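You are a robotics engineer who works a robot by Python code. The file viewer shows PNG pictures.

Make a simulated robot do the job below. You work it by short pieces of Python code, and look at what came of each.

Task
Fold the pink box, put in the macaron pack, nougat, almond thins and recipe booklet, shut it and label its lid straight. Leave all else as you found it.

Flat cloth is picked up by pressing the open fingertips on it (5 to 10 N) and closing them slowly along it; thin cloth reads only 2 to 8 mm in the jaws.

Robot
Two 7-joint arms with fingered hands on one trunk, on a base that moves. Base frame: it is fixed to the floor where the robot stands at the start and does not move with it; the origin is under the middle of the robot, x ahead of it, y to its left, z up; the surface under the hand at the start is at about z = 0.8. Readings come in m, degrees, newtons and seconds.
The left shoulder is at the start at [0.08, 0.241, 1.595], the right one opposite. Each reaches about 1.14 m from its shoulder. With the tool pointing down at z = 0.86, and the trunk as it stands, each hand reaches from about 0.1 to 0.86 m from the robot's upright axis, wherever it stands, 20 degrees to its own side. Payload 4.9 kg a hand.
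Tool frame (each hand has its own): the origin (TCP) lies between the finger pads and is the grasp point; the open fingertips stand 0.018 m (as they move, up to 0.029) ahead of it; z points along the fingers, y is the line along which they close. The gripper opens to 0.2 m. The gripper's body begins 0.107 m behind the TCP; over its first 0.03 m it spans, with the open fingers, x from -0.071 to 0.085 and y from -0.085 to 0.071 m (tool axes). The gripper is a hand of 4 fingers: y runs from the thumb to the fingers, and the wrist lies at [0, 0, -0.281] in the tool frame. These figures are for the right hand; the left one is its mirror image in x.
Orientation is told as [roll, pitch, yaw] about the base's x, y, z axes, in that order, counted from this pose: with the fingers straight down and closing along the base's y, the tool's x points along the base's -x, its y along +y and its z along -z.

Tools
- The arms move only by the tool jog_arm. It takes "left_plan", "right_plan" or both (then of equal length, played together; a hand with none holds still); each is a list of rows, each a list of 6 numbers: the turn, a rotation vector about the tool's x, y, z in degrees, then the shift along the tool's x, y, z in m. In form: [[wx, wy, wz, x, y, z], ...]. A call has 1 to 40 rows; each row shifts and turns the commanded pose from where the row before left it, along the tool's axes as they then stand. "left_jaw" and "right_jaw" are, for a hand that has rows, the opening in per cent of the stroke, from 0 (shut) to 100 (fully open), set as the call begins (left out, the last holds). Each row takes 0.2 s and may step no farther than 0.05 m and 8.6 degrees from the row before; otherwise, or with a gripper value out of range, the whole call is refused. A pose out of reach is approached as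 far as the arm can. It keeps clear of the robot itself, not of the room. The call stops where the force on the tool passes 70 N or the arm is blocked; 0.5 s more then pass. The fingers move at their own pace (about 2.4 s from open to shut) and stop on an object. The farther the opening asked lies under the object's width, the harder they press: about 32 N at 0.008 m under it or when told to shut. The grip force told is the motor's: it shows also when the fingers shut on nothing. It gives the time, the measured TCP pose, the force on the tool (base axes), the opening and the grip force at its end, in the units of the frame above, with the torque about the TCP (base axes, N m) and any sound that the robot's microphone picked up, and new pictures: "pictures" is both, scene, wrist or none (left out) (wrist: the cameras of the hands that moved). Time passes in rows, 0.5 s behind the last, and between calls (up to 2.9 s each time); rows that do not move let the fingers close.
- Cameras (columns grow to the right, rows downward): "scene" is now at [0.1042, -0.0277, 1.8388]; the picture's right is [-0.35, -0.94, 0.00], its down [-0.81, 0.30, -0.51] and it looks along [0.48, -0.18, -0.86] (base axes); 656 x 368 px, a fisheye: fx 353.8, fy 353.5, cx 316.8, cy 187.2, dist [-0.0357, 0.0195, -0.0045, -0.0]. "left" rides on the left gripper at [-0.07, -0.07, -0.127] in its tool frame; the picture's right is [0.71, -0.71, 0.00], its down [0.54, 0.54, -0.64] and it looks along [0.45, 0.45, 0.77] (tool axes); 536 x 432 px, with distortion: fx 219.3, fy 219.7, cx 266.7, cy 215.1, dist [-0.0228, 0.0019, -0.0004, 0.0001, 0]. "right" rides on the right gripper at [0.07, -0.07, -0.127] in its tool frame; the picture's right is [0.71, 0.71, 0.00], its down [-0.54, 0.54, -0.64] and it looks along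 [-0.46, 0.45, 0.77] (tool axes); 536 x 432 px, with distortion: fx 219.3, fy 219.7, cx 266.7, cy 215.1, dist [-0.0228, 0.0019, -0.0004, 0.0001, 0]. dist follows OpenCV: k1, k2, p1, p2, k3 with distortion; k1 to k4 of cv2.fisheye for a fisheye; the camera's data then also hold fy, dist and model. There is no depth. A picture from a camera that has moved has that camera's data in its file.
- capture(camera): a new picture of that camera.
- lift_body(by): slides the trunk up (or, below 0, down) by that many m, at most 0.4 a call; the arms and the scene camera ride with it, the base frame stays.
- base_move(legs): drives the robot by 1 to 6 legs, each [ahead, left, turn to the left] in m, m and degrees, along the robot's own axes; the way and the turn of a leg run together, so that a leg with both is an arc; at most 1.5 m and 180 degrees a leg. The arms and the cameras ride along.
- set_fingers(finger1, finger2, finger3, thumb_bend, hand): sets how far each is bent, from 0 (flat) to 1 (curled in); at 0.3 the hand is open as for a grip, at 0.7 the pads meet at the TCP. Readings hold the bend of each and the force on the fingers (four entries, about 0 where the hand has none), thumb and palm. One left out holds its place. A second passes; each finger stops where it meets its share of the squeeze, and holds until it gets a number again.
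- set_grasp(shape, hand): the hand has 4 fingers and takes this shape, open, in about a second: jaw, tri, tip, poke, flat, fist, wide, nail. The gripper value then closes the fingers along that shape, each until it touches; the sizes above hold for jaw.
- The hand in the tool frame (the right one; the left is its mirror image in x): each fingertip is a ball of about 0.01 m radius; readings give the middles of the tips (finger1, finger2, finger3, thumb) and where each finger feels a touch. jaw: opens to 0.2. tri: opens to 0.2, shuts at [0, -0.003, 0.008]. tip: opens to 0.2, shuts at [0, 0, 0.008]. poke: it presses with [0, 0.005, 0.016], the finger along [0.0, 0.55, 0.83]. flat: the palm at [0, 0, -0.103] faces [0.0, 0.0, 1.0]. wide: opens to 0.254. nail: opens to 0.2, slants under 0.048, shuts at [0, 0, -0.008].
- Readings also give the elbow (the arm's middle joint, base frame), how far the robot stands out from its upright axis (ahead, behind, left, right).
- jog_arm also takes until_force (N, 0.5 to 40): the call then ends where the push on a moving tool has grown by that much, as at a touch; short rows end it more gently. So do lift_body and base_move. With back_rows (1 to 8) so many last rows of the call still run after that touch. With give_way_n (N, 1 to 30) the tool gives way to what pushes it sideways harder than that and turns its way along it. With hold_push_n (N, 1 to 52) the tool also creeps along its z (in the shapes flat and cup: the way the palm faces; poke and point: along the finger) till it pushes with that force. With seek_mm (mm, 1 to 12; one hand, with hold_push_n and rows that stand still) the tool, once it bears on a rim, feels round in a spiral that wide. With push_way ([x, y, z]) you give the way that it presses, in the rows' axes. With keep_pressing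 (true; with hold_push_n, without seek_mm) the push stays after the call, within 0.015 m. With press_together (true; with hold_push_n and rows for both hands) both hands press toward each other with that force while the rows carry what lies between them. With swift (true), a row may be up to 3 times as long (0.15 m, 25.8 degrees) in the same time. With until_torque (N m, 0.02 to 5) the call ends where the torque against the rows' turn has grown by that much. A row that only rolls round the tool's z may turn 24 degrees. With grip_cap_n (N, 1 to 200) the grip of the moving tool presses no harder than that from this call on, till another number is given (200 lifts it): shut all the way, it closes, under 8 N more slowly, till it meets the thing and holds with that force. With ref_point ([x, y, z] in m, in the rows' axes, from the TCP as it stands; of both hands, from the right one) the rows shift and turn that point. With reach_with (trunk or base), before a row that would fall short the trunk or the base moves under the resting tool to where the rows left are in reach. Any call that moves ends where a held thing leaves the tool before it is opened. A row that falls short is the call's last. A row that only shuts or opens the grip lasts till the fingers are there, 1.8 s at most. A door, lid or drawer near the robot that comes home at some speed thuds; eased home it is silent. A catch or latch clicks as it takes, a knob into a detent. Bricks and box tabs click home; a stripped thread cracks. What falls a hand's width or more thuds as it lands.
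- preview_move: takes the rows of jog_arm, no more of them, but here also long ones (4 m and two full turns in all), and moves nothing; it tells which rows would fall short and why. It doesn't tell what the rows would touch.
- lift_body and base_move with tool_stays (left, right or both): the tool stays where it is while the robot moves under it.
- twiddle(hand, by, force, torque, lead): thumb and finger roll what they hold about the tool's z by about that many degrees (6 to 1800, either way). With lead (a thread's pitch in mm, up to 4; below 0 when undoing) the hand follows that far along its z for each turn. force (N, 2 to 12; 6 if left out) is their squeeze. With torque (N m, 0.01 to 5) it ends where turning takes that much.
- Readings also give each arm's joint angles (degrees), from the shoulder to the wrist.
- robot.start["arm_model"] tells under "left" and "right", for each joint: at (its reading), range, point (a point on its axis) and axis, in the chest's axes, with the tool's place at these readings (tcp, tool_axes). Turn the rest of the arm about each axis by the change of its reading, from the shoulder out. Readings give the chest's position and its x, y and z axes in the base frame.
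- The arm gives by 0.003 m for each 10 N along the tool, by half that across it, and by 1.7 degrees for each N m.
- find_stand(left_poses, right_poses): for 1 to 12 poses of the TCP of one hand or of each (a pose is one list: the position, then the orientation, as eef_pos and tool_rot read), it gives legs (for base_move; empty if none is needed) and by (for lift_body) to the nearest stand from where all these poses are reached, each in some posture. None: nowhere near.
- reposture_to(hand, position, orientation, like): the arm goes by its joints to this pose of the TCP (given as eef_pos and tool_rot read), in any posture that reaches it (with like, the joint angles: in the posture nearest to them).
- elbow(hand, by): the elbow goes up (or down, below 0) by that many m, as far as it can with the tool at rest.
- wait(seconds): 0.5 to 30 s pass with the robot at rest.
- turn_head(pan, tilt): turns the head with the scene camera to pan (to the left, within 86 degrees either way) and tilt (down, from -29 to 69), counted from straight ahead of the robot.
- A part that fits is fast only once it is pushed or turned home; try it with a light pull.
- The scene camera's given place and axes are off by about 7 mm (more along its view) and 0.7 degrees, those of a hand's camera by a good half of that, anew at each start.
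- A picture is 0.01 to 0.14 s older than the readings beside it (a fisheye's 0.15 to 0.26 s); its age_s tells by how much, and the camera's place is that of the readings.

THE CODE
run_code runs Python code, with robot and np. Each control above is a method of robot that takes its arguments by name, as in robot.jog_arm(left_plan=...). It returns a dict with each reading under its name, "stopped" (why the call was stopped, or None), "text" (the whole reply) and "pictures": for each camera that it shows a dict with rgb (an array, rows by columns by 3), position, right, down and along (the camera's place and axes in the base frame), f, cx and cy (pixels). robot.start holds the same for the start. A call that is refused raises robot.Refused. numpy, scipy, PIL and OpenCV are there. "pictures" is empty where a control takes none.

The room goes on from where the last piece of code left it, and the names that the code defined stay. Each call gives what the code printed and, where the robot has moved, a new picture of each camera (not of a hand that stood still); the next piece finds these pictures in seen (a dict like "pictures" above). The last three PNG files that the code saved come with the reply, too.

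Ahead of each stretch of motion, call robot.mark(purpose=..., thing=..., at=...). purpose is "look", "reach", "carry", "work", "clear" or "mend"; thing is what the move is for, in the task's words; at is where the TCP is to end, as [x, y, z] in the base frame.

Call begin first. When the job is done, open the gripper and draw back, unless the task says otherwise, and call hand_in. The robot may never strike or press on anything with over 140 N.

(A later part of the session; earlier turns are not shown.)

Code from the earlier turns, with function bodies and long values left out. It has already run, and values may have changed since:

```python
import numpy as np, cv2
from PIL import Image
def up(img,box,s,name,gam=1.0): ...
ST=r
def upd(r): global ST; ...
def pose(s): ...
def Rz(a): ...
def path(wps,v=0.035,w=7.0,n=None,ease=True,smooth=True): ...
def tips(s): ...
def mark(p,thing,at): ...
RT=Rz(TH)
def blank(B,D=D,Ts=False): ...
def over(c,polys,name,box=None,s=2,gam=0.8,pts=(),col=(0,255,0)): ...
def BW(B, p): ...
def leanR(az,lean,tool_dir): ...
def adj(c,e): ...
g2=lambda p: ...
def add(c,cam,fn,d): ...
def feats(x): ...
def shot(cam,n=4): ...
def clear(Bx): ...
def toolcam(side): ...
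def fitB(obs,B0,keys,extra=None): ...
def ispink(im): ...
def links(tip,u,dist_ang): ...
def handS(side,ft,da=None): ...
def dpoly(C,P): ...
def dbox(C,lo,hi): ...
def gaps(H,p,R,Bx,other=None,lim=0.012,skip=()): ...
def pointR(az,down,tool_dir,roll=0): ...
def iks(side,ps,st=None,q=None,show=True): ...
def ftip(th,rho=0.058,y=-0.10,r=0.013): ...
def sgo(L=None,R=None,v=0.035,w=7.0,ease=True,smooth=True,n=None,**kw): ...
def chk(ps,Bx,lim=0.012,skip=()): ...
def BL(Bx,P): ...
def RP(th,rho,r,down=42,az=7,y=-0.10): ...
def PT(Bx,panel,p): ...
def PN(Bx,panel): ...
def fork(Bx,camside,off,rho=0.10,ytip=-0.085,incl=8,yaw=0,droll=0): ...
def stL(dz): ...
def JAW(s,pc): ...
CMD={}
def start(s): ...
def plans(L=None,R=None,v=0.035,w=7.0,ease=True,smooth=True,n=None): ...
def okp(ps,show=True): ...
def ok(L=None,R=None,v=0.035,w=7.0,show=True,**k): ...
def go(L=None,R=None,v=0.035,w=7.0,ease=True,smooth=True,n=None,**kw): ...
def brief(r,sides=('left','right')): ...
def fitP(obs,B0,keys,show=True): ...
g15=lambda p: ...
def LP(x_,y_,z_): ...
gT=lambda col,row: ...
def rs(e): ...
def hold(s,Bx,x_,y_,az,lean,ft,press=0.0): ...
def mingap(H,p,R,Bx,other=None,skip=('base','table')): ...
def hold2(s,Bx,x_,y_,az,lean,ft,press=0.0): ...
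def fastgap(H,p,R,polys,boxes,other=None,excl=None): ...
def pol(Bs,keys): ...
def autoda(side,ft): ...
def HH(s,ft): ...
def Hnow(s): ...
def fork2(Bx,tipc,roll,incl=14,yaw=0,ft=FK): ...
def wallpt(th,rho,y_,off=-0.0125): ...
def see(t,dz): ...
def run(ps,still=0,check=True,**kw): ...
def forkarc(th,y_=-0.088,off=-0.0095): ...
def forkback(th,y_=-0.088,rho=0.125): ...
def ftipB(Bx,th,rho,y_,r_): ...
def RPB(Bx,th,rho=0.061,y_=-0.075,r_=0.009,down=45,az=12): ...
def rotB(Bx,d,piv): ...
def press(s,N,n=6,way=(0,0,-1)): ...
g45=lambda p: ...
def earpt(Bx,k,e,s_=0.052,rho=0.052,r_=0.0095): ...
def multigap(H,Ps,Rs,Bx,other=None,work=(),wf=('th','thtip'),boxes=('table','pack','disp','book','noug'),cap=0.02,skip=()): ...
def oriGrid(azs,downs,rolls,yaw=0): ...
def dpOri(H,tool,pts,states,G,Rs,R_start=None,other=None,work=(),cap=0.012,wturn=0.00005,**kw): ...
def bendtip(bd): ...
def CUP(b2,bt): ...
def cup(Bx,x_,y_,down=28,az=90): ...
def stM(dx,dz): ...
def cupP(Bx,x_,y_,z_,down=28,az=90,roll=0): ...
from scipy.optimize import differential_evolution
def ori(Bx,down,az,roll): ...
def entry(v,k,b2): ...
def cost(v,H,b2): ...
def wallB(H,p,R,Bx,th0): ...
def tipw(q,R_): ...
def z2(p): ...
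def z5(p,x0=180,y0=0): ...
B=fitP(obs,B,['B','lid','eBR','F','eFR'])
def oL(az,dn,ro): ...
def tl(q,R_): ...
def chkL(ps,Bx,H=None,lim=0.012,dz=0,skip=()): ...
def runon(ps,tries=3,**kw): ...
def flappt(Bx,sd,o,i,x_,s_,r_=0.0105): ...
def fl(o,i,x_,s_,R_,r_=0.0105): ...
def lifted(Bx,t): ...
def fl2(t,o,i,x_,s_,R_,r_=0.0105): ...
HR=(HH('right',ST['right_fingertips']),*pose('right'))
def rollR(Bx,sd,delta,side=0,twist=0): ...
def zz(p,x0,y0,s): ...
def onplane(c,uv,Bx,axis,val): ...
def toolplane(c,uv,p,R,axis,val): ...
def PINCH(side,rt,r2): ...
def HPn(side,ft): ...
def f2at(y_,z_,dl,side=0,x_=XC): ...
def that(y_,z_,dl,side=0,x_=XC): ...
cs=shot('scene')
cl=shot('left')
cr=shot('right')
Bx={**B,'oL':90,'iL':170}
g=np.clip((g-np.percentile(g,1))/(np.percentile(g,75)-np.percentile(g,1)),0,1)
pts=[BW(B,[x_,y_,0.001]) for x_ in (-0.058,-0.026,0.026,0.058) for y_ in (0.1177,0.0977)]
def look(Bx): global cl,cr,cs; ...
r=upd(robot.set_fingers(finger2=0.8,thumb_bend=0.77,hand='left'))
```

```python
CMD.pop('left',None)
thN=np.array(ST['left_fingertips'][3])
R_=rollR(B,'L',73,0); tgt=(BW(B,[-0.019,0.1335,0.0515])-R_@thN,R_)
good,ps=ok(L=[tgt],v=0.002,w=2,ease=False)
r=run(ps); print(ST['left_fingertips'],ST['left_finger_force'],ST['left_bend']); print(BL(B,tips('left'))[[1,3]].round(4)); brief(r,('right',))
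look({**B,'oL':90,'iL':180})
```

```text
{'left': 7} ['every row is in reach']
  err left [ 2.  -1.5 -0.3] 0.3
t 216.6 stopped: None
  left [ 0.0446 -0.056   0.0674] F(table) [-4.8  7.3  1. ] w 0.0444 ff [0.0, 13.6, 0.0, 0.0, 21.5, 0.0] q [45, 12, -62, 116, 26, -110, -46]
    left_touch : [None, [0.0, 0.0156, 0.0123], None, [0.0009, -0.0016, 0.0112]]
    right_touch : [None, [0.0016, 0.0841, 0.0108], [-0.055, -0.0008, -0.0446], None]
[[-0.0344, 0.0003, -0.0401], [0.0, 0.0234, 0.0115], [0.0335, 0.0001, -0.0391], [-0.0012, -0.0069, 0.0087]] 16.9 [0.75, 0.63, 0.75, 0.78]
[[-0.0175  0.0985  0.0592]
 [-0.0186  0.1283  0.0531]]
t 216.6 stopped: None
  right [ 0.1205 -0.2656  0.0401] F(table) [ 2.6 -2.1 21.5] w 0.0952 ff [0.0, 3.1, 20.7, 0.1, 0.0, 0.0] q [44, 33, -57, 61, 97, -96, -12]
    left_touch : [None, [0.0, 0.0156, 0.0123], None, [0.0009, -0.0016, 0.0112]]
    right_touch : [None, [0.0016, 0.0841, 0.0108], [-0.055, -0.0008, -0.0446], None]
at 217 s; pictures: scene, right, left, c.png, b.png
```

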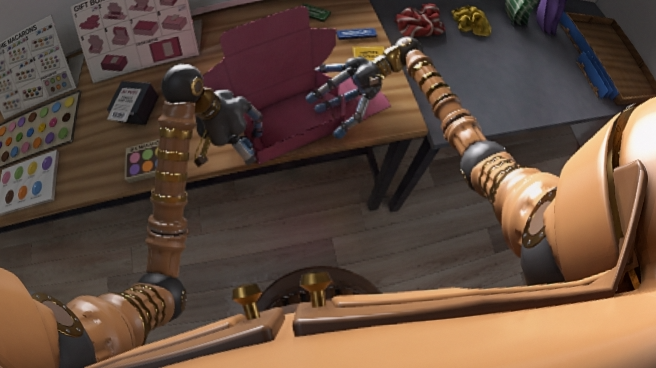

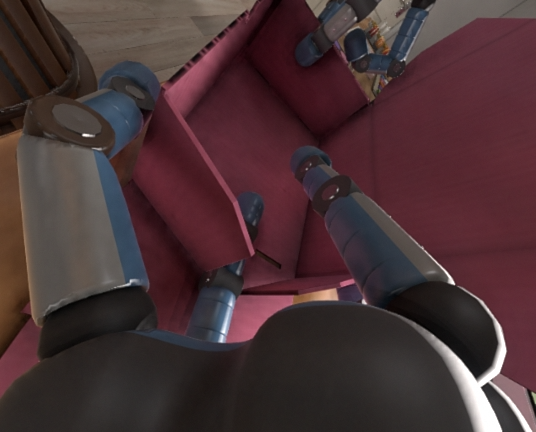

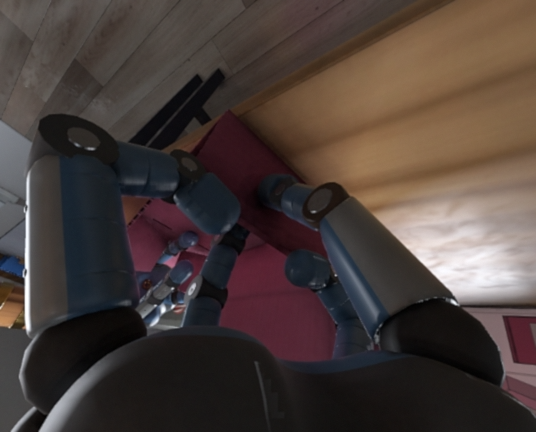

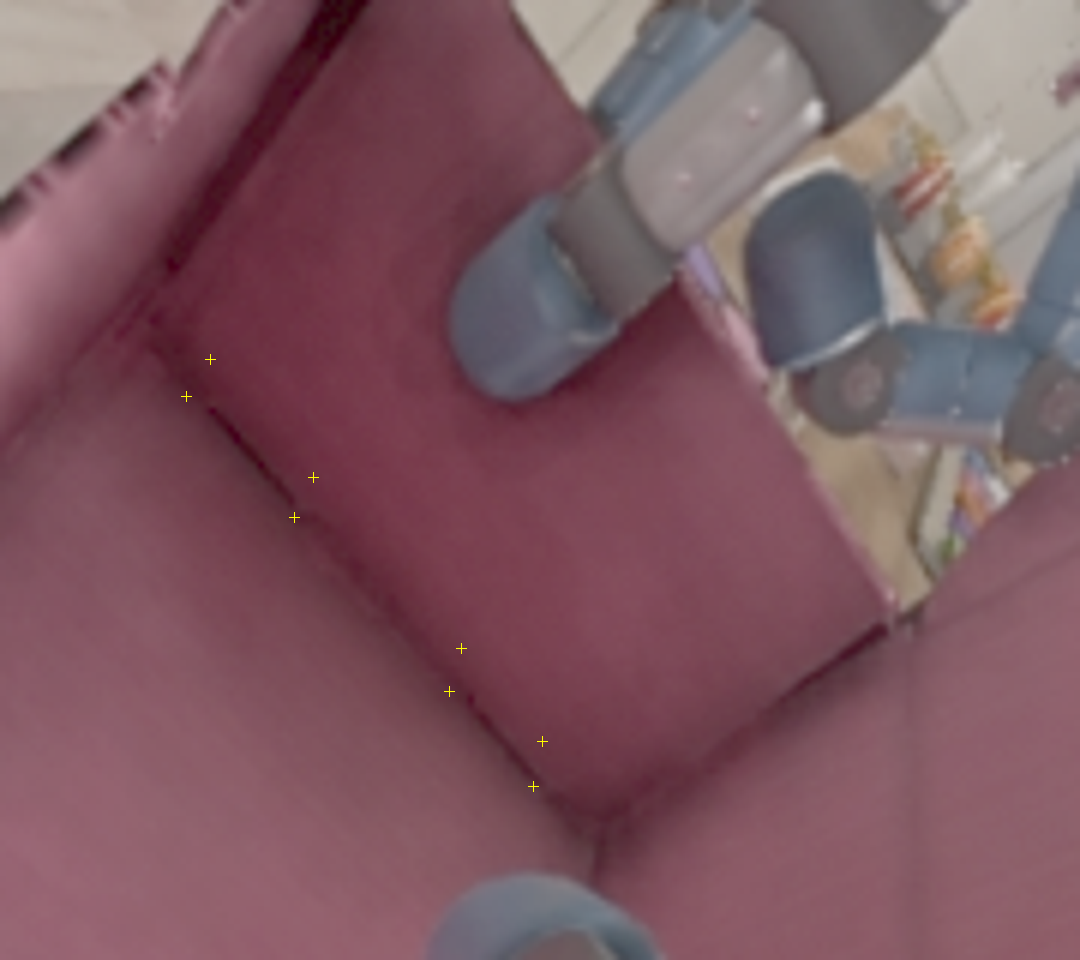

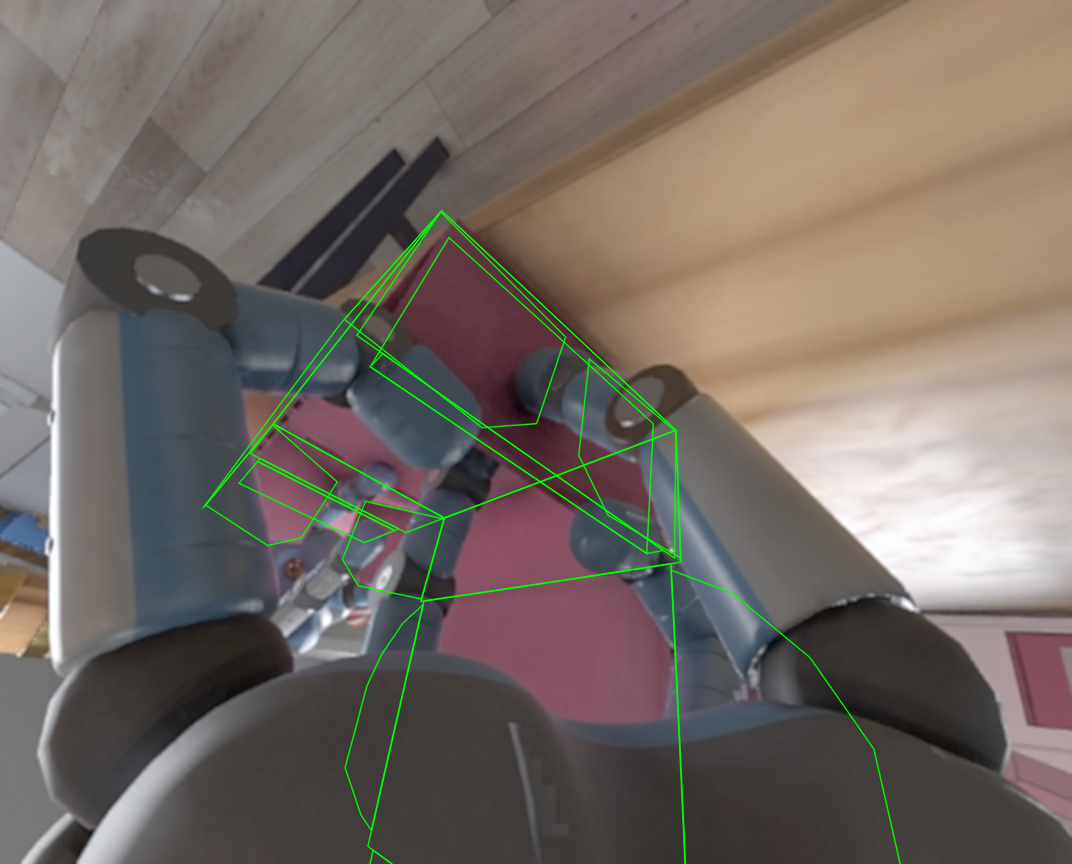

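```python
HLn=(HPn('left',ST['left_fingertips']),*pose('left'))
HJ=HH('right',JAW('right',6))
Bq={**B,'oL':91,'iL':168,'F':84,'B':84}
def pushpose(v,y_=0.088,Bx=None):
    x_,z_,dn,az,roll=v; R_=ori(Bx or B,dn,az,roll); return BW(Bx or B,[x_,y_,z_])-R_@np.array([0,0,0.008]),R_
def cost(v):
    P_=[pushpose(v,y_) for y_ in (0.075,0.102)]
    g=multigap(HJ,np.array([p for p,_ in P_]),np.array([R for _,R in P_]),Bq,HLn,boxes=(),skip=('iL','oL','tL','eBL','eFL','base')).min()
    C=np.concatenate([BL(B,p+HJ[1]@R.T) for p,R in P_[:1]]); fl_=(C[:,2]-HJ[2]).min()-0.001
    tp=BL(B,P_[0][0]+np.array(JAW('right',6))@P_[0][1].T); hz=tp[np.argmax(tp[:,1]),2]
    return -min(g,fl_+0.006,0.012)+0.2*hz
for rb in ((-60,-25),(25,60),(-20,20)):
    s=differential_evolution(cost,[(-0.03,0.05),(0.015,0.04),(25,60),(65,110),rb],maxiter=25,popsize=8,seed=1,polish=False)
    p,R=pushpose(s.x,0.102); print(s.x.round(3),round(s.fun,4),gaps(HJ,p,R,Bq,HLn,lim=0.014,skip=('iL','oL','tL','eBL','eFL','table')))
    print(BL(B,p+np.array(JAW('right',6))@R.T).round(3).tolist()); iks('right',path([pose('right'),(p,R)],0.02,5))
```

```text
[  0.047   0.017  28.219  74.101 -28.651] 0.0094 {'base:f2tip': 9, 'base:f3': -8, 'base:f3tip': -8, 'base:th': -3, 'base:thtip': -5, 'base:palm': 9, 'F:cam': -4, 'B:f2': -4, 'B:f2tip': 9, 'B:f3': 9, 'B:palm': 2, 'lid:f2': -3, 'lid:palm': 1, 'hand:f1': 4}
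[[0.039, 0.11, 0.028], [0.06, 0.103, 0.025], [0.054, 0.094, 0.005], [0.033, 0.101, 0.008]]
right ik [ 41.  20. -63.  83.  77. -71. -23.] err 0.0001
[-0.026  0.015 27.543 97.398 52.878] 0.0103 {'base:f1tip': 9, 'base:f2': -12, 'base:f2tip': -10, 'base:f3': -4, 'base:f3tip': -6, 'base:thtip': 9, 'base:palm': 7, 'F:f3': 7, 'F:palm': 1, 'hand:f1': 2, 'hand:f1tip': 9, 'hand:th': 3}
[[-0.013, 0.108, 0.023], [-0.017, 0.097, 0.003], [-0.039, 0.096, 0.007], [-0.036, 0.107, 0.027]]
right ik [ 37.  26. -65.  76.  87. -87.  56.] err 0.0001
[ 0.031  0.02  34.853 77.216 -3.551] 0.0061 {'base:f2tip': 9, 'base:f3': -4, 'base:f3tip': -5, 'base:th': 9, 'base:thtip': 5, 'B:f2': 1, 'B:palm': 9, 'lid:f2': 3, 'lid:palm': 9, 'hand:f1': 9, 'hand:th': 9}
[[0.03, 0.111, 0.033], [0.047, 0.1, 0.023], [0.032, 0.093, 0.008], [0.015, 0.104, 0.018]]
right ik [ 42.  22. -66.  87.  71. -75.   8.] err 0.0002
at 217 s; pictures: none, as the robot has not moved
```

```python
def pushpose(v,y_=0.088,Bx=None,H=None,sg=1):
    x_,dn,az,roll=v; Bx=Bx or B; R_=ori(Bx,dn,az,roll); H=H or HJ
    p=BW(Bx,[x_,y_,0.03])-R_@np.array([0,0,0.008]); C=BL(Bx,p+H[1]@R_.T)
    return p-[0,0,(C[:,2]-H[2]).min()-0.003],R_
def cost(v):
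    P_=[pushpose(v,y_) for y_ in (0.07,0.098)]
    g=multigap(HJ,np.array([p for p,_ in P_]),np.array([R for _,R in P_]),Bq,HLn,boxes=(),skip=('iL','oL','tL','eBL','eFL','base')).min()
    tp=BL(B,P_[0][0]+np.array(JAW('right',6))@P_[0][1].T); hz=tp[np.argmax(tp[:,1]),2]
    return -min(g,0.012)+0.3*hz
for rb in ((-60,-25),(25,60),(-20,20),(70,140)):
    s=differential_evolution(cost,[(-0.03,0.05),(25,60),(65,110),rb],maxiter=25,popsize=8,seed=1,polish=False)
    p,R=pushpose(s.x,0.098); print(s.x.round(3),round(s.fun,4),gaps(HJ,p,R,Bq,HLn,lim=0.016,skip=('iL','oL','tL','eBL','eFL','table','base')))
    print(BL(B,p+np.array(JAW('right',6))@R.T).round(3).tolist()); iks('right',path([pose('right'),(p,R)],0.02,5))
```

```text
[ -0.008  52.042  65.851 -51.006] 0.0189 {'F:f1': 9, 'F:th': 3, 'F:palm': 6, 'hand:f1': -3, 'hand:f1tip': 9, 'hand:f2': -2, 'hand:f2tip': 9, 'hand:palm': -2}
[[-0.02, 0.108, 0.028], [0.002, 0.107, 0.034], [0.004, 0.088, 0.021], [-0.018, 0.089, 0.015]]
right ik [ 53.  19. -82. 105.  47. -80. -26.] err 0.0001
[ 0.049 26.449 75.482 53.995] 0.0136 {'B:f1': 0, 'B:f1tip': 9, 'B:f2': 2, 'B:f2tip': 9, 'B:palm': -2, 'lid:f1': -2, 'lid:palm': -2, 'hand:th': 5}
[[0.061, 0.1, 0.035], [0.058, 0.09, 0.015], [0.036, 0.096, 0.016], [0.04, 0.106, 0.036]]
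right ik [ 40.  21. -62.  81.  80. -72.  58.] err 0.0002
[ 0.028 33.478 81.302 -7.001] 0.0119 {'B:f2': 0, 'B:palm': 9, 'lid:f2': 1, 'lid:palm': 6, 'hand:f1': 9, 'hand:th': 9}
[[0.026, 0.107, 0.041], [0.044, 0.097, 0.031], [0.03, 0.089, 0.015], [0.013, 0.099, 0.025]]
right ik [ 40.  24. -65.  85.  76. -77.   3.] err 0.0001
[ 0.039 33.102 70.807 83.662] 0.0116 {'F:palm': 9, 'B:f1': 1, 'lid:f1': 1, 'lid:cam': 9, 'hand:f3': 9, 'hand:th': 9}
[[0.054, 0.095, 0.032], [0.041, 0.089, 0.015], [0.024, 0.101, 0.024], [0.037, 0.107, 0.041]]
right ik [ 44.  17. -64.  90.  67. -73.  94.] err 0.0001
at 217 s; pictures: none, as the robot has not moved
```

```python
TW=45
Rt=rollR(B,'L',85,0,TW); print('cam dir',((Rt@[-0.7,-0.7,0])@RT@Rz(B['yaw'])).round(2)); 
Rt=rollR(B,'L',85,0,-TW); print('cam dir',((Rt@[-0.7,-0.7,0])@RT@Rz(B['yaw'])).round(2))
def jawpose(Bx,sd,which,y_,z_,dl,pc,tw,side=0,x_=-0.008):
    "middle of the inner ('in') or outer ('out') pair of tips at (x_,y_,z_)"
    R0_=rollR(Bx,sd,dl,side); u=(0.01+0.001*pc)*np.cos(np.radians(45))*(1 if which=='in' else -1)
    return (BW(Bx,[x_,y_,z_])-R0_@np.array([0,u,0.008]),R0_@Rz(tw))
PC=26
for tw in (-45,):
    HJL=HH('left',JAW('left',PC))
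    seq=[(('in',0.182,0.112,55),(45,83)),(('in',0.150,0.108,56),(62,90)),(('in',0.118,0.104,58),(78,95)),(('in',0.092,0.092,62),(90,98)),(('out',0.136,0.066,75),(90,115)),(('out',0.135,0.052,84),(90,138)),(('out',0.135,0.036,85),(90,152)),(('out',0.135,0.020,85),(90,161))]
    rollJ=[jawpose(B,'L',*s,PC,tw,side=4) for s,_ in seq]
    for (p,R),(_,(o_,i_)) in zip(rollJ,seq): print(BL(B,p).round(3),gaps(HJL,p,R,{**B,'oL':o_,'iL':i_},HR,lim=0.010))
    preJ=(BW(B,[-0.012,0.228,0.135]),rollR(B,'L',55,4)@Rz(tw))
    print('open',gaps(HH('left',JAW('left',100)),*preJ,{**B,'oL':45,'iL':83},HR,lim=0.025))
    iks('left',path([pose('left'),preJ]+rollJ,0.02,5))
```

```text
cam dir [ 0.    0.99 -0.09]
cam dir [-0.99  0.   -0.  ]
[-0.007  0.207  0.104] {}
[-0.007  0.176  0.1  ] {}
[-0.008  0.144  0.097] {'iL:f1tip': 6, 'iL:f2tip': 9}
[-0.008  0.118  0.087] {'eFL:th': 9, 'eFL:thtip': 3, 'eBL:f3': 9, 'eBL:f3tip': 3, 'oL:f3': 9, 'oL:f3tip': 3, 'oL:th': 9, 'oL:thtip': 3, 'tL:f3': 9, 'tL:f3tip': 4, 'tL:th': 9, 'tL:thtip': 5, 'iL:f1': 7, 'iL:f1tip': -1, 'iL:f2tip': 3}
[-0.009  0.113  0.08 ] {'eFL:th': 6, 'eFL:thtip': 2, 'eBL:f3': 8, 'eBL:f3tip': 2, 'oL:f3': 6, 'oL:f3tip': 2, 'oL:th': 6, 'oL:thtip': 2, 'tL:f3': 6, 'tL:f3tip': 4, 'tL:th': 7, 'tL:thtip': 5, 'iL:f1': 4, 'iL:f1tip': -4, 'iL:f2': 7, 'iL:f2tip': -1}
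[-0.009  0.111  0.063] {'eFL:th': 4, 'eFL:thtip': 1, 'eBL:f3': 4, 'eBL:f3tip': 1, 'oL:f3': 4, 'oL:f3tip': 1, 'oL:th': 4, 'oL:thtip': 1, 'tL:f3': 8, 'tL:th': 9, 'iL:f1': 0, 'iL:f1tip': -7, 'iL:f2': 2, 'iL:f2tip': -5}
[-0.009  0.11   0.046] {'eFL:th': 4, 'eFL:thtip': 1, 'eBL:f3': 4, 'eBL:f3tip': 1, 'oL:f3': 4, 'oL:f3tip': 1, 'oL:th': 4, 'oL:thtip': 1, 'iL:f1': -1, 'iL:f1tip': -6, 'iL:f2': 1, 'iL:f2tip': -5}
[-0.009  0.11   0.03 ] {'base:f1tip': 9, 'base:thtip': 9, 'eFL:th': 4, 'eFL:thtip': 1, 'eBL:f3': 4, 'eBL:f3tip': 1, 'oL:f3': 4, 'oL:f3tip': 1, 'oL:th': 4, 'oL:thtip': 1, 'iL:f1': 0, 'iL:f1tip': -4, 'iL:f2': 2, 'iL:f2tip': -3, 'table:thtip': 8}
open {'wL:f2': 9, 'wL:f2tip': 9}
left ik [  41.   22.  -73.  109.   22. -107.   10.] err 0.0002
at 217 s; pictures: none, as the robot has not moved
```

```python
preJ=(BW(B,[-0.016,0.232,0.135]),rollR(B,'L',55,5)@Rz(-45))
mark('mend','left side wall of the pink box',preJ[0])
r=upd(robot.set_fingers(finger2=0.57,thumb_bend=0.6,hand='left')); brief(r); print(ST['left_fingertips']); print(BL(B,tips('left'))[[1,3]].round(4))
CMD.pop('left',None)
rel=[(BW(B,[-0.018,0.128,0.098]),rollR(B,'L',68,2)@Rz(-6)),(BW(B,[-0.017,0.165,0.13]),rollR(B,'L',61,4)@Rz(-24)),preJ]
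good,ps=ok(L=rel,v=0.022,w=6)
r=runon(ps); brief(r,('right',))
cs=shot('scene'); cl=shot('left'); cr=shot('right'); Bx={**B,'oL':45,'iL':83}
over(cs,blank(Bx),'a.png',box=(130,0,390,200),s=4.6,gam=0.6)
over(cl,blank(Bx),'b.png',s=2,gam=0.6)
over(cr,blank(Bx),'c.png',s=2,gam=0.6)
```

```text
t 217.9 stopped: None
  left [ 0.0452 -0.0572  0.0675] F(table) [-1.3  1.5  1. ] w 0.0641 ff [0.0, 0.5, 0.0, 0.0, 0.0, 0.0] q [45, 12, -62, 116, 26, -109, -47]
  right [ 0.1203 -0.2655  0.04  ] F(table) [ 2.5 -0.4 22.2] w 0.0948 ff [0.0, 3.5, 22.0, 0.1, 0.0, 0.0] q [44, 33, -57, 61, 97, -96, -11]
    left_touch : [None, [-0.0002, 0.0455, 0.0197], None, None]
    right_touch : [None, [0.0007, 0.084, 0.0117], [-0.0544, -0.0003, -0.0445], None]
[[-0.0344, 0.0003, -0.0401], [-0.0006, 0.0505, 0.0135], [0.0335, 0.0001, -0.0391], [0.0003, -0.0461, 0.0147]]
[[-0.0178  0.0707  0.0655]
 [-0.0166  0.1626  0.0358]]
{'left': 10} ['every row is in reach']
  err left [-0.3  0.  -0.1] 0.2
t 220.4 stopped: None
  left [0.0185 0.0487 0.1389] F(table) [-0.2  0.7  0.6] w 0.0513 ff [0.1, 0.0, 0.0, 0.0, 0.0, 0.0] q [56, 1, -44, 127, 40, -115, -23]
    right_touch : [None, [0.0012, 0.0844, 0.0116], [-0.0551, 0.0, -0.0442], [0.0005, -0.0854, -0.0225]]
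t 220.4 stopped: None
  right [ 0.1202 -0.2655  0.04  ] F(table) [ 2.8 -1.6 23.7] w 0.0948 ff [0.0, 3.4, 22.0, 0.1, 0.5, 0.0] q [44, 33, -57, 61, 97, -96, -12]
    right_touch : [None, [0.0012, 0.0844, 0.0116], [-0.0551, 0.0, -0.0442], [0.0005, -0.0854, -0.0225]]
at 220 s; pictures: scene, left, a.png, b.png, c.png
```

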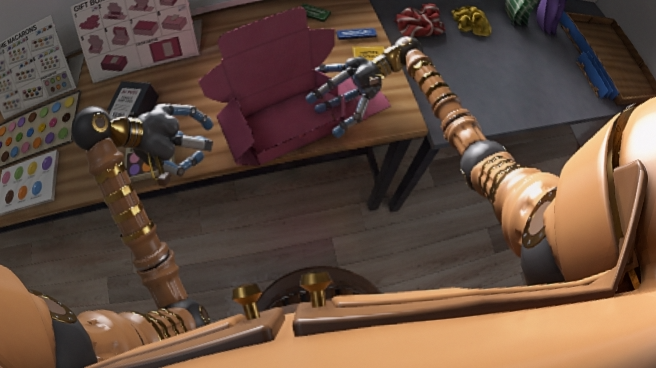

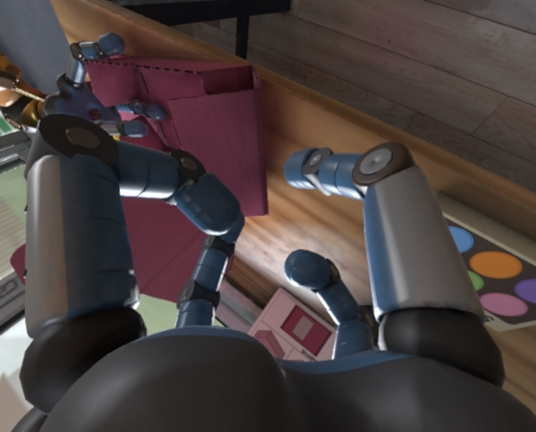

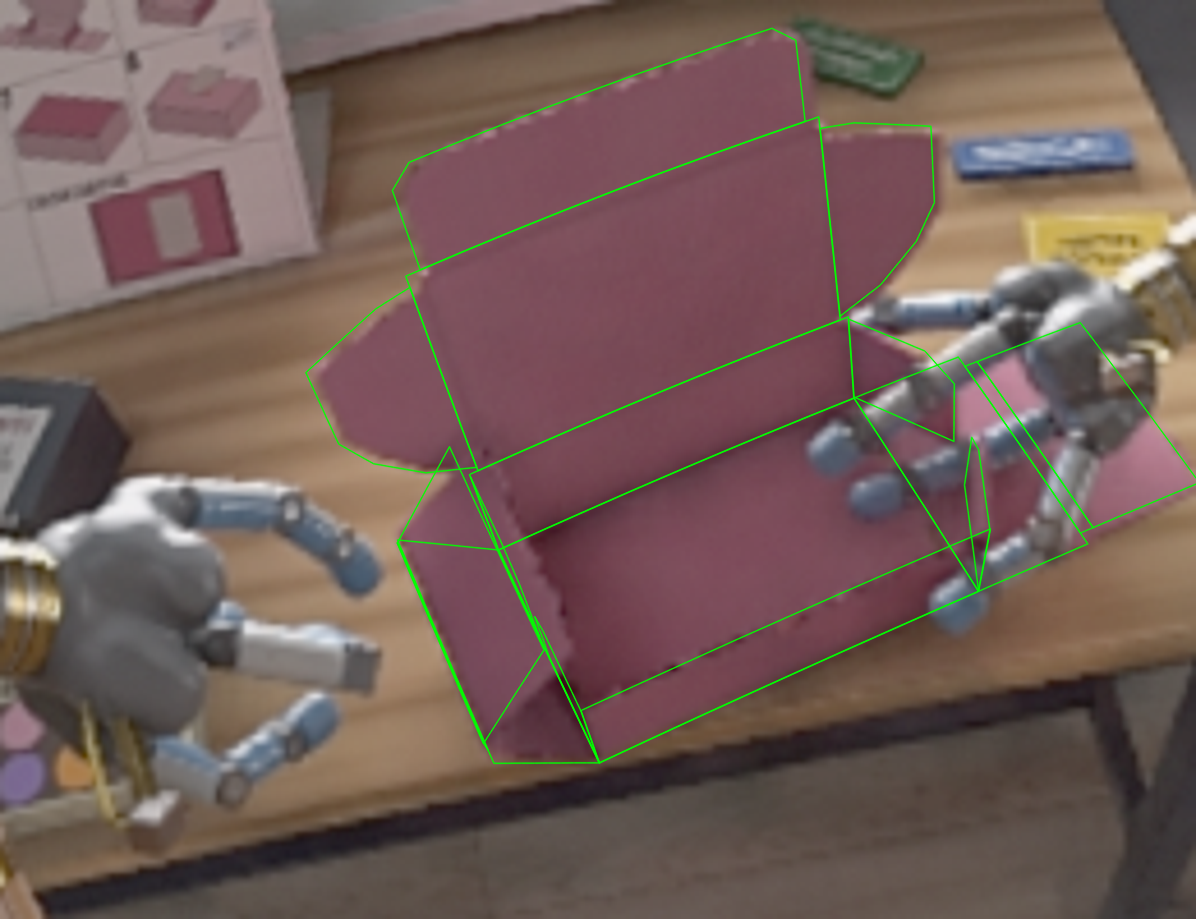

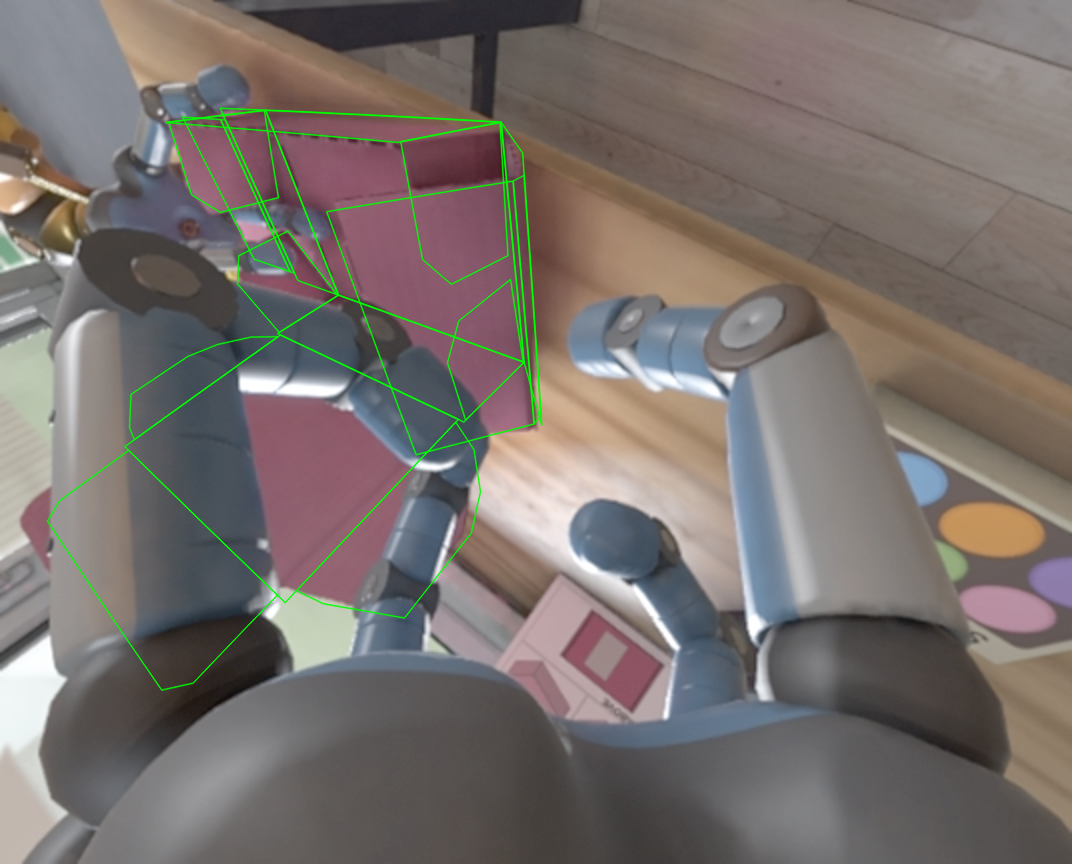

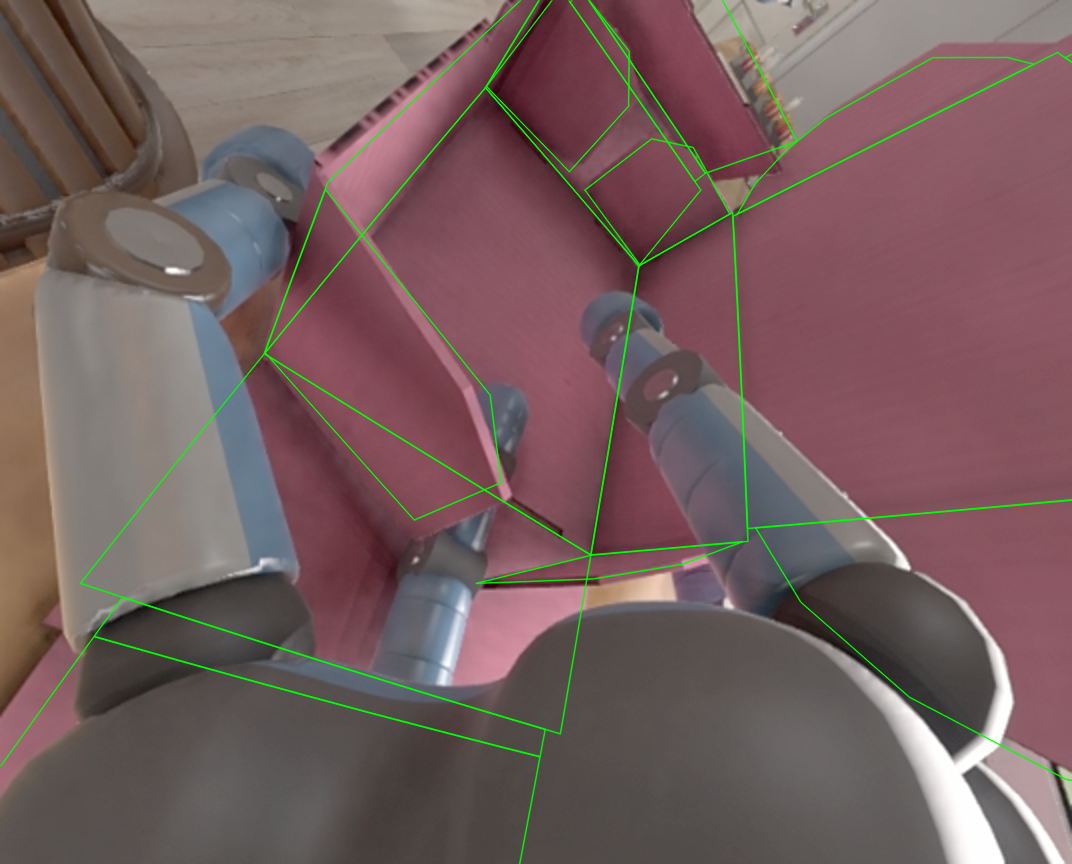

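```python
r=upd(robot.set_grasp(shape='jaw',hand='left')); print(ST['left_fingertips'])
seq=[(('in',0.186,0.112,55),(47,90)),(('in',0.150,0.106,56),(62,92)),(('in',0.118,0.103,58),(78,95)),(('in',0.092,0.093,62),(90,98)),(('out',0.136,0.068,74),(90,115))]
rollJ=[jawpose(B,'L',*s,PC,-45,side=4) for s,_ in seq]
good,ps=ok(L=[rollJ[0]],v=0.005,w=5)
mark('reach','left inner wall of the pink box',rollJ[0][0])
r=runon(ps,left_jaw=PC); print(ST['left_fingertips'])
```

```text
[[-0.1081, -0.0001, 0.0095], [0.0002, 0.108, 0.0087], [0.1073, 0.0002, 0.0095], [0.0003, -0.1098, 0.0087]]
{'left': 10} ['every row is in reach']
  err left [-0.3 -0.2 -0.6] 0.3
t 223.9 stopped: None
  left [0.032  0.0308 0.1074] F(table) [ 0.5 -0.5  0.4] w 0.0554 ff [0.1, 0.1, 0.1, 0.1, 0.0, 0.0] q [55, 1, -44, 122, 38, -111, -24]
    right_touch : [None, [0.0011, 0.0847, 0.0108], [-0.0552, 0.0007, -0.0441], [0.0013, -0.085, -0.022]]
[[-0.0372, 0.0005, 0.0087], [-0.0002, 0.0373, 0.01], [0.0358, 0.0004, 0.0079], [-0.0004, -0.0402, 0.0082]]
at 224 s; pictures: scene, left
```

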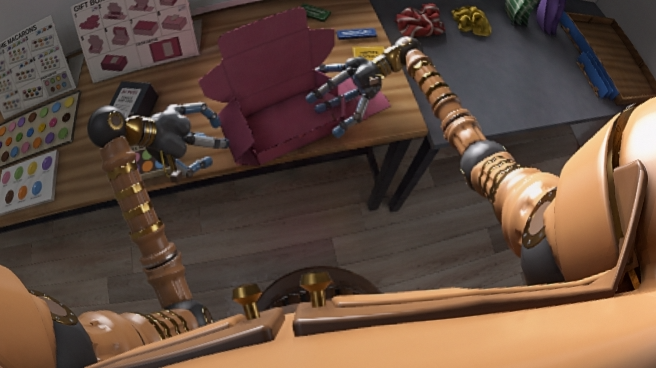

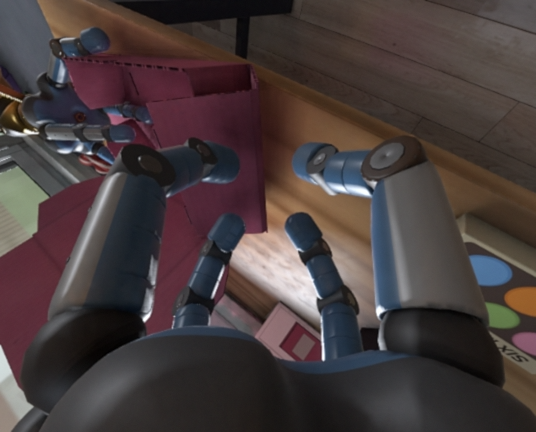

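```python
good,ps=ok(L=rollJ[1:],v=0.013,w=5)
mark('work','left inner wall of the pink box',rollJ[-1][0])
r=runon(ps); print(ST['left_fingertips']); print(BL(B,tips('left')).round(4)); brief(r,('right',))
look({**B,'oL':90,'iL':115})
```

```text
{'left': 12} ['every row is in reach']
  err left [-0.1 -0.4 10.2] 0.6
t 226.8 stopped: None
  left [ 0.0553 -0.0643  0.0969] F(table) [-0.9  0.3 24.4] w 0.0503 ff [0.0, 0.0, 5.8, 0.0, 17.7, 0.0] q [40, 15, -60, 118, 25, -110, 2]
    left_touch : [None, None, [0.0219, 0.0033, 0.0145], [-0.0052, -0.0205, 0.011]]
    right_touch : [None, [0.0006, 0.0837, 0.0108], [-0.0545, 0.0008, -0.0433], None]
[[-0.031, -0.0008, 0.0067], [0.0005, 0.0311, 0.0066], [0.0249, 0.0029, 0.0037], [0.0006, -0.0209, -0.0001]]
[[-0.0315  0.0909  0.0907]
 [ 0.0132  0.0909  0.0938]
 [ 0.0109  0.1275  0.0865]
 [-0.0233  0.128   0.088 ]]
t 226.8 stopped: None
  right [ 0.1212 -0.266   0.0411] F(table) [ 3.6 -0.6 22. ] w 0.0949 ff [0.0, 3.4, 21.9, 0.0, 0.3, 0.0] q [44, 33, -57, 61, 97, -96, -12]
    left_touch : [None, None, [0.0219, 0.0033, 0.0145], [-0.0052, -0.0205, 0.011]]
    right_touch : [None, [0.0006, 0.0837, 0.0108], [-0.0545, 0.0008, -0.0433], None]
at 227 s; pictures: scene, left, c.png, b.png
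```

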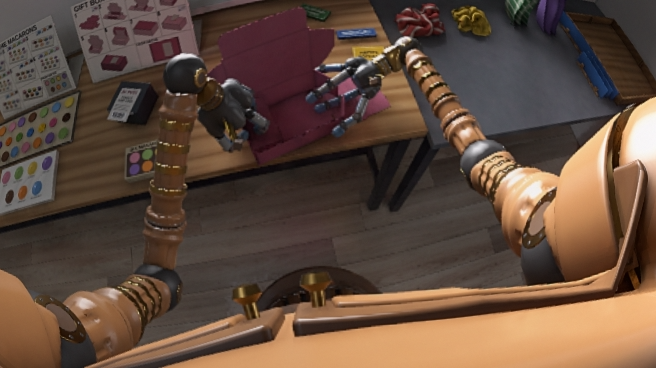

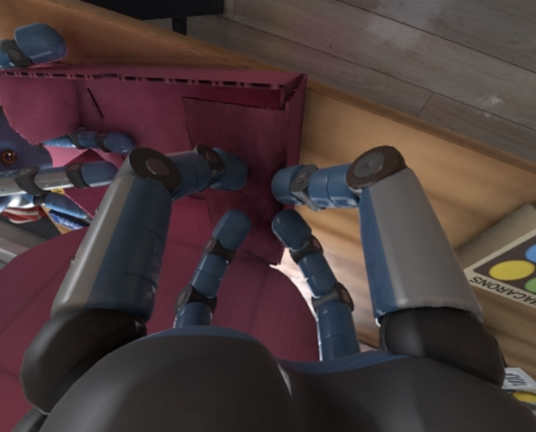

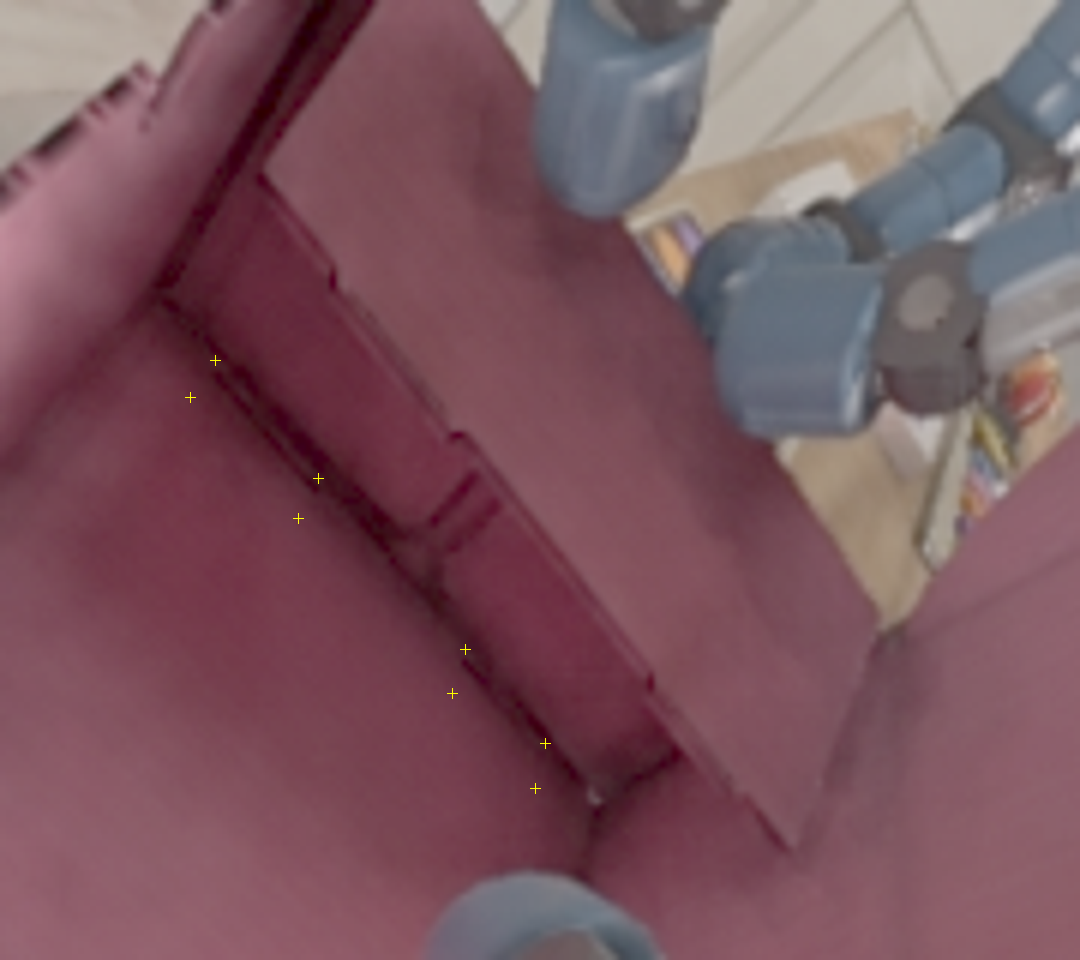

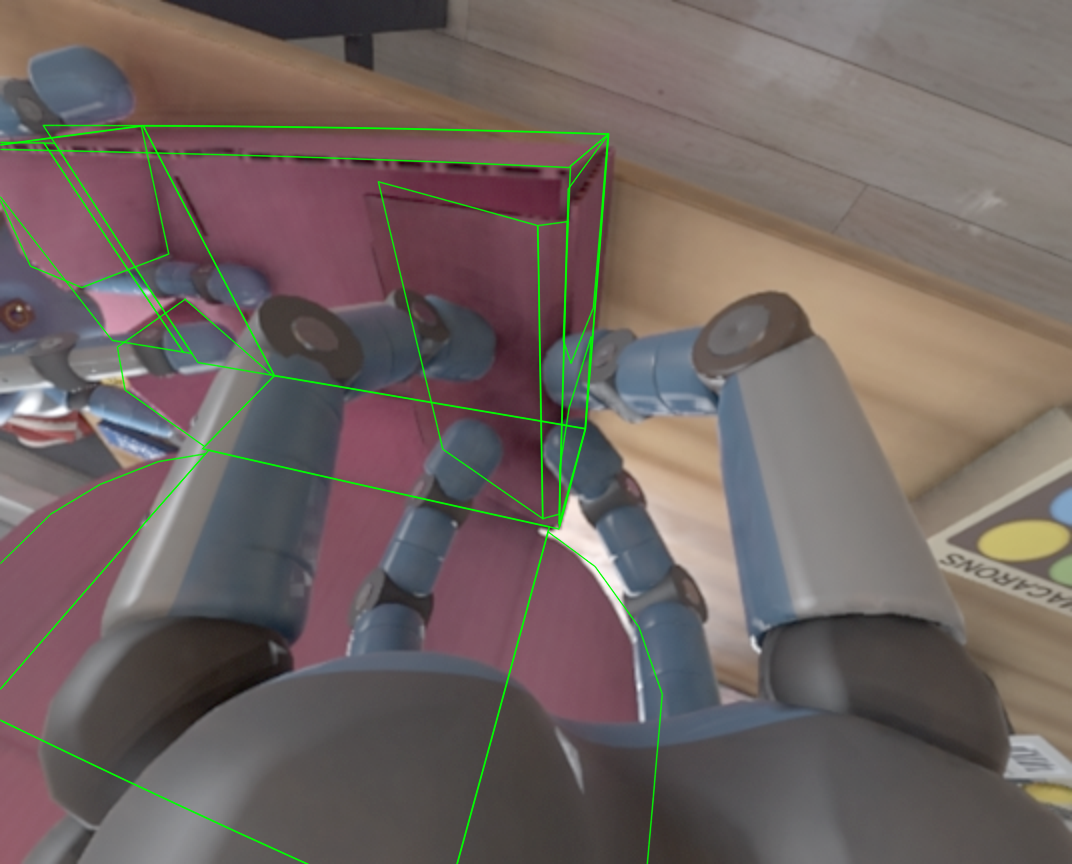

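```python
PC=35
wpJ=[jawpose(B,'L','out',0.136,0.090,74,PC,-45,side=4),jawpose(B,'L','out',0.143,0.086,74,PC,-45,side=4),jawpose(B,'L','out',0.142,0.064,78,PC,-45,side=4)]
good,ps=ok(L=wpJ,v=0.007,w=3)
mark('mend','left inner wall of the pink box',wpJ[-1][0])
r=runon(ps,left_jaw=PC); print(ST['left_fingertips']); print(BL(B,tips('left')).round(4)); brief(r,('right',))
look({**B,'oL':90,'iL':120})
```

```text
{'left': 10} ['every row is in reach']
  err left [-1.1  4.1 16.8] 2.6
t 229.3 stopped: None
  left [ 0.0546 -0.061   0.0992] F(table) [-2.9  6.4 44. ] w 0.0706 ff [0.5, 0.0, 0.0, 0.0, 43.3, 0.0] q [36, 19, -59, 116, 26, -115, 6]
    left_touch : [[-0.0431, -0.0057, 0.0199], None, None, [-0.0046, -0.0389, 0.0164]]
    right_touch : [None, [0.0006, 0.0838, 0.0112], [-0.0546, 0.0011, -0.0441], [0.0011, -0.0853, -0.0213]]
[[-0.0452, -0.0003, 0.008], [-0.0007, 0.0445, 0.008], [0.0446, 0.0008, 0.008], [0.0, -0.0379, 0.0049]]
[[-0.041   0.084   0.0919]
 [ 0.0221  0.084   0.0942]
 [ 0.0234  0.1459  0.0829]
 [-0.0356  0.1422  0.0846]]
t 229.3 stopped: None
  right [ 0.121  -0.2661  0.0411] F(table) [ 2.5 -1.1 21.8] w 0.0949 ff [0.0, 3.2, 21.5, 0.1, 0.6, 0.1] q [44, 33, -57, 60, 97, -96, -12]
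    left_touch : [[-0.0431, -0.0057, 0.0199], None, None, [-0.0046, -0.0389, 0.0164]]
    right_touch : [None, [0.0006, 0.0838, 0.0112], [-0.0546, 0.0011, -0.0441], [0.0011, -0.0853, -0.0213]]
at 230 s; pictures: scene, left, c.png, b.png
```

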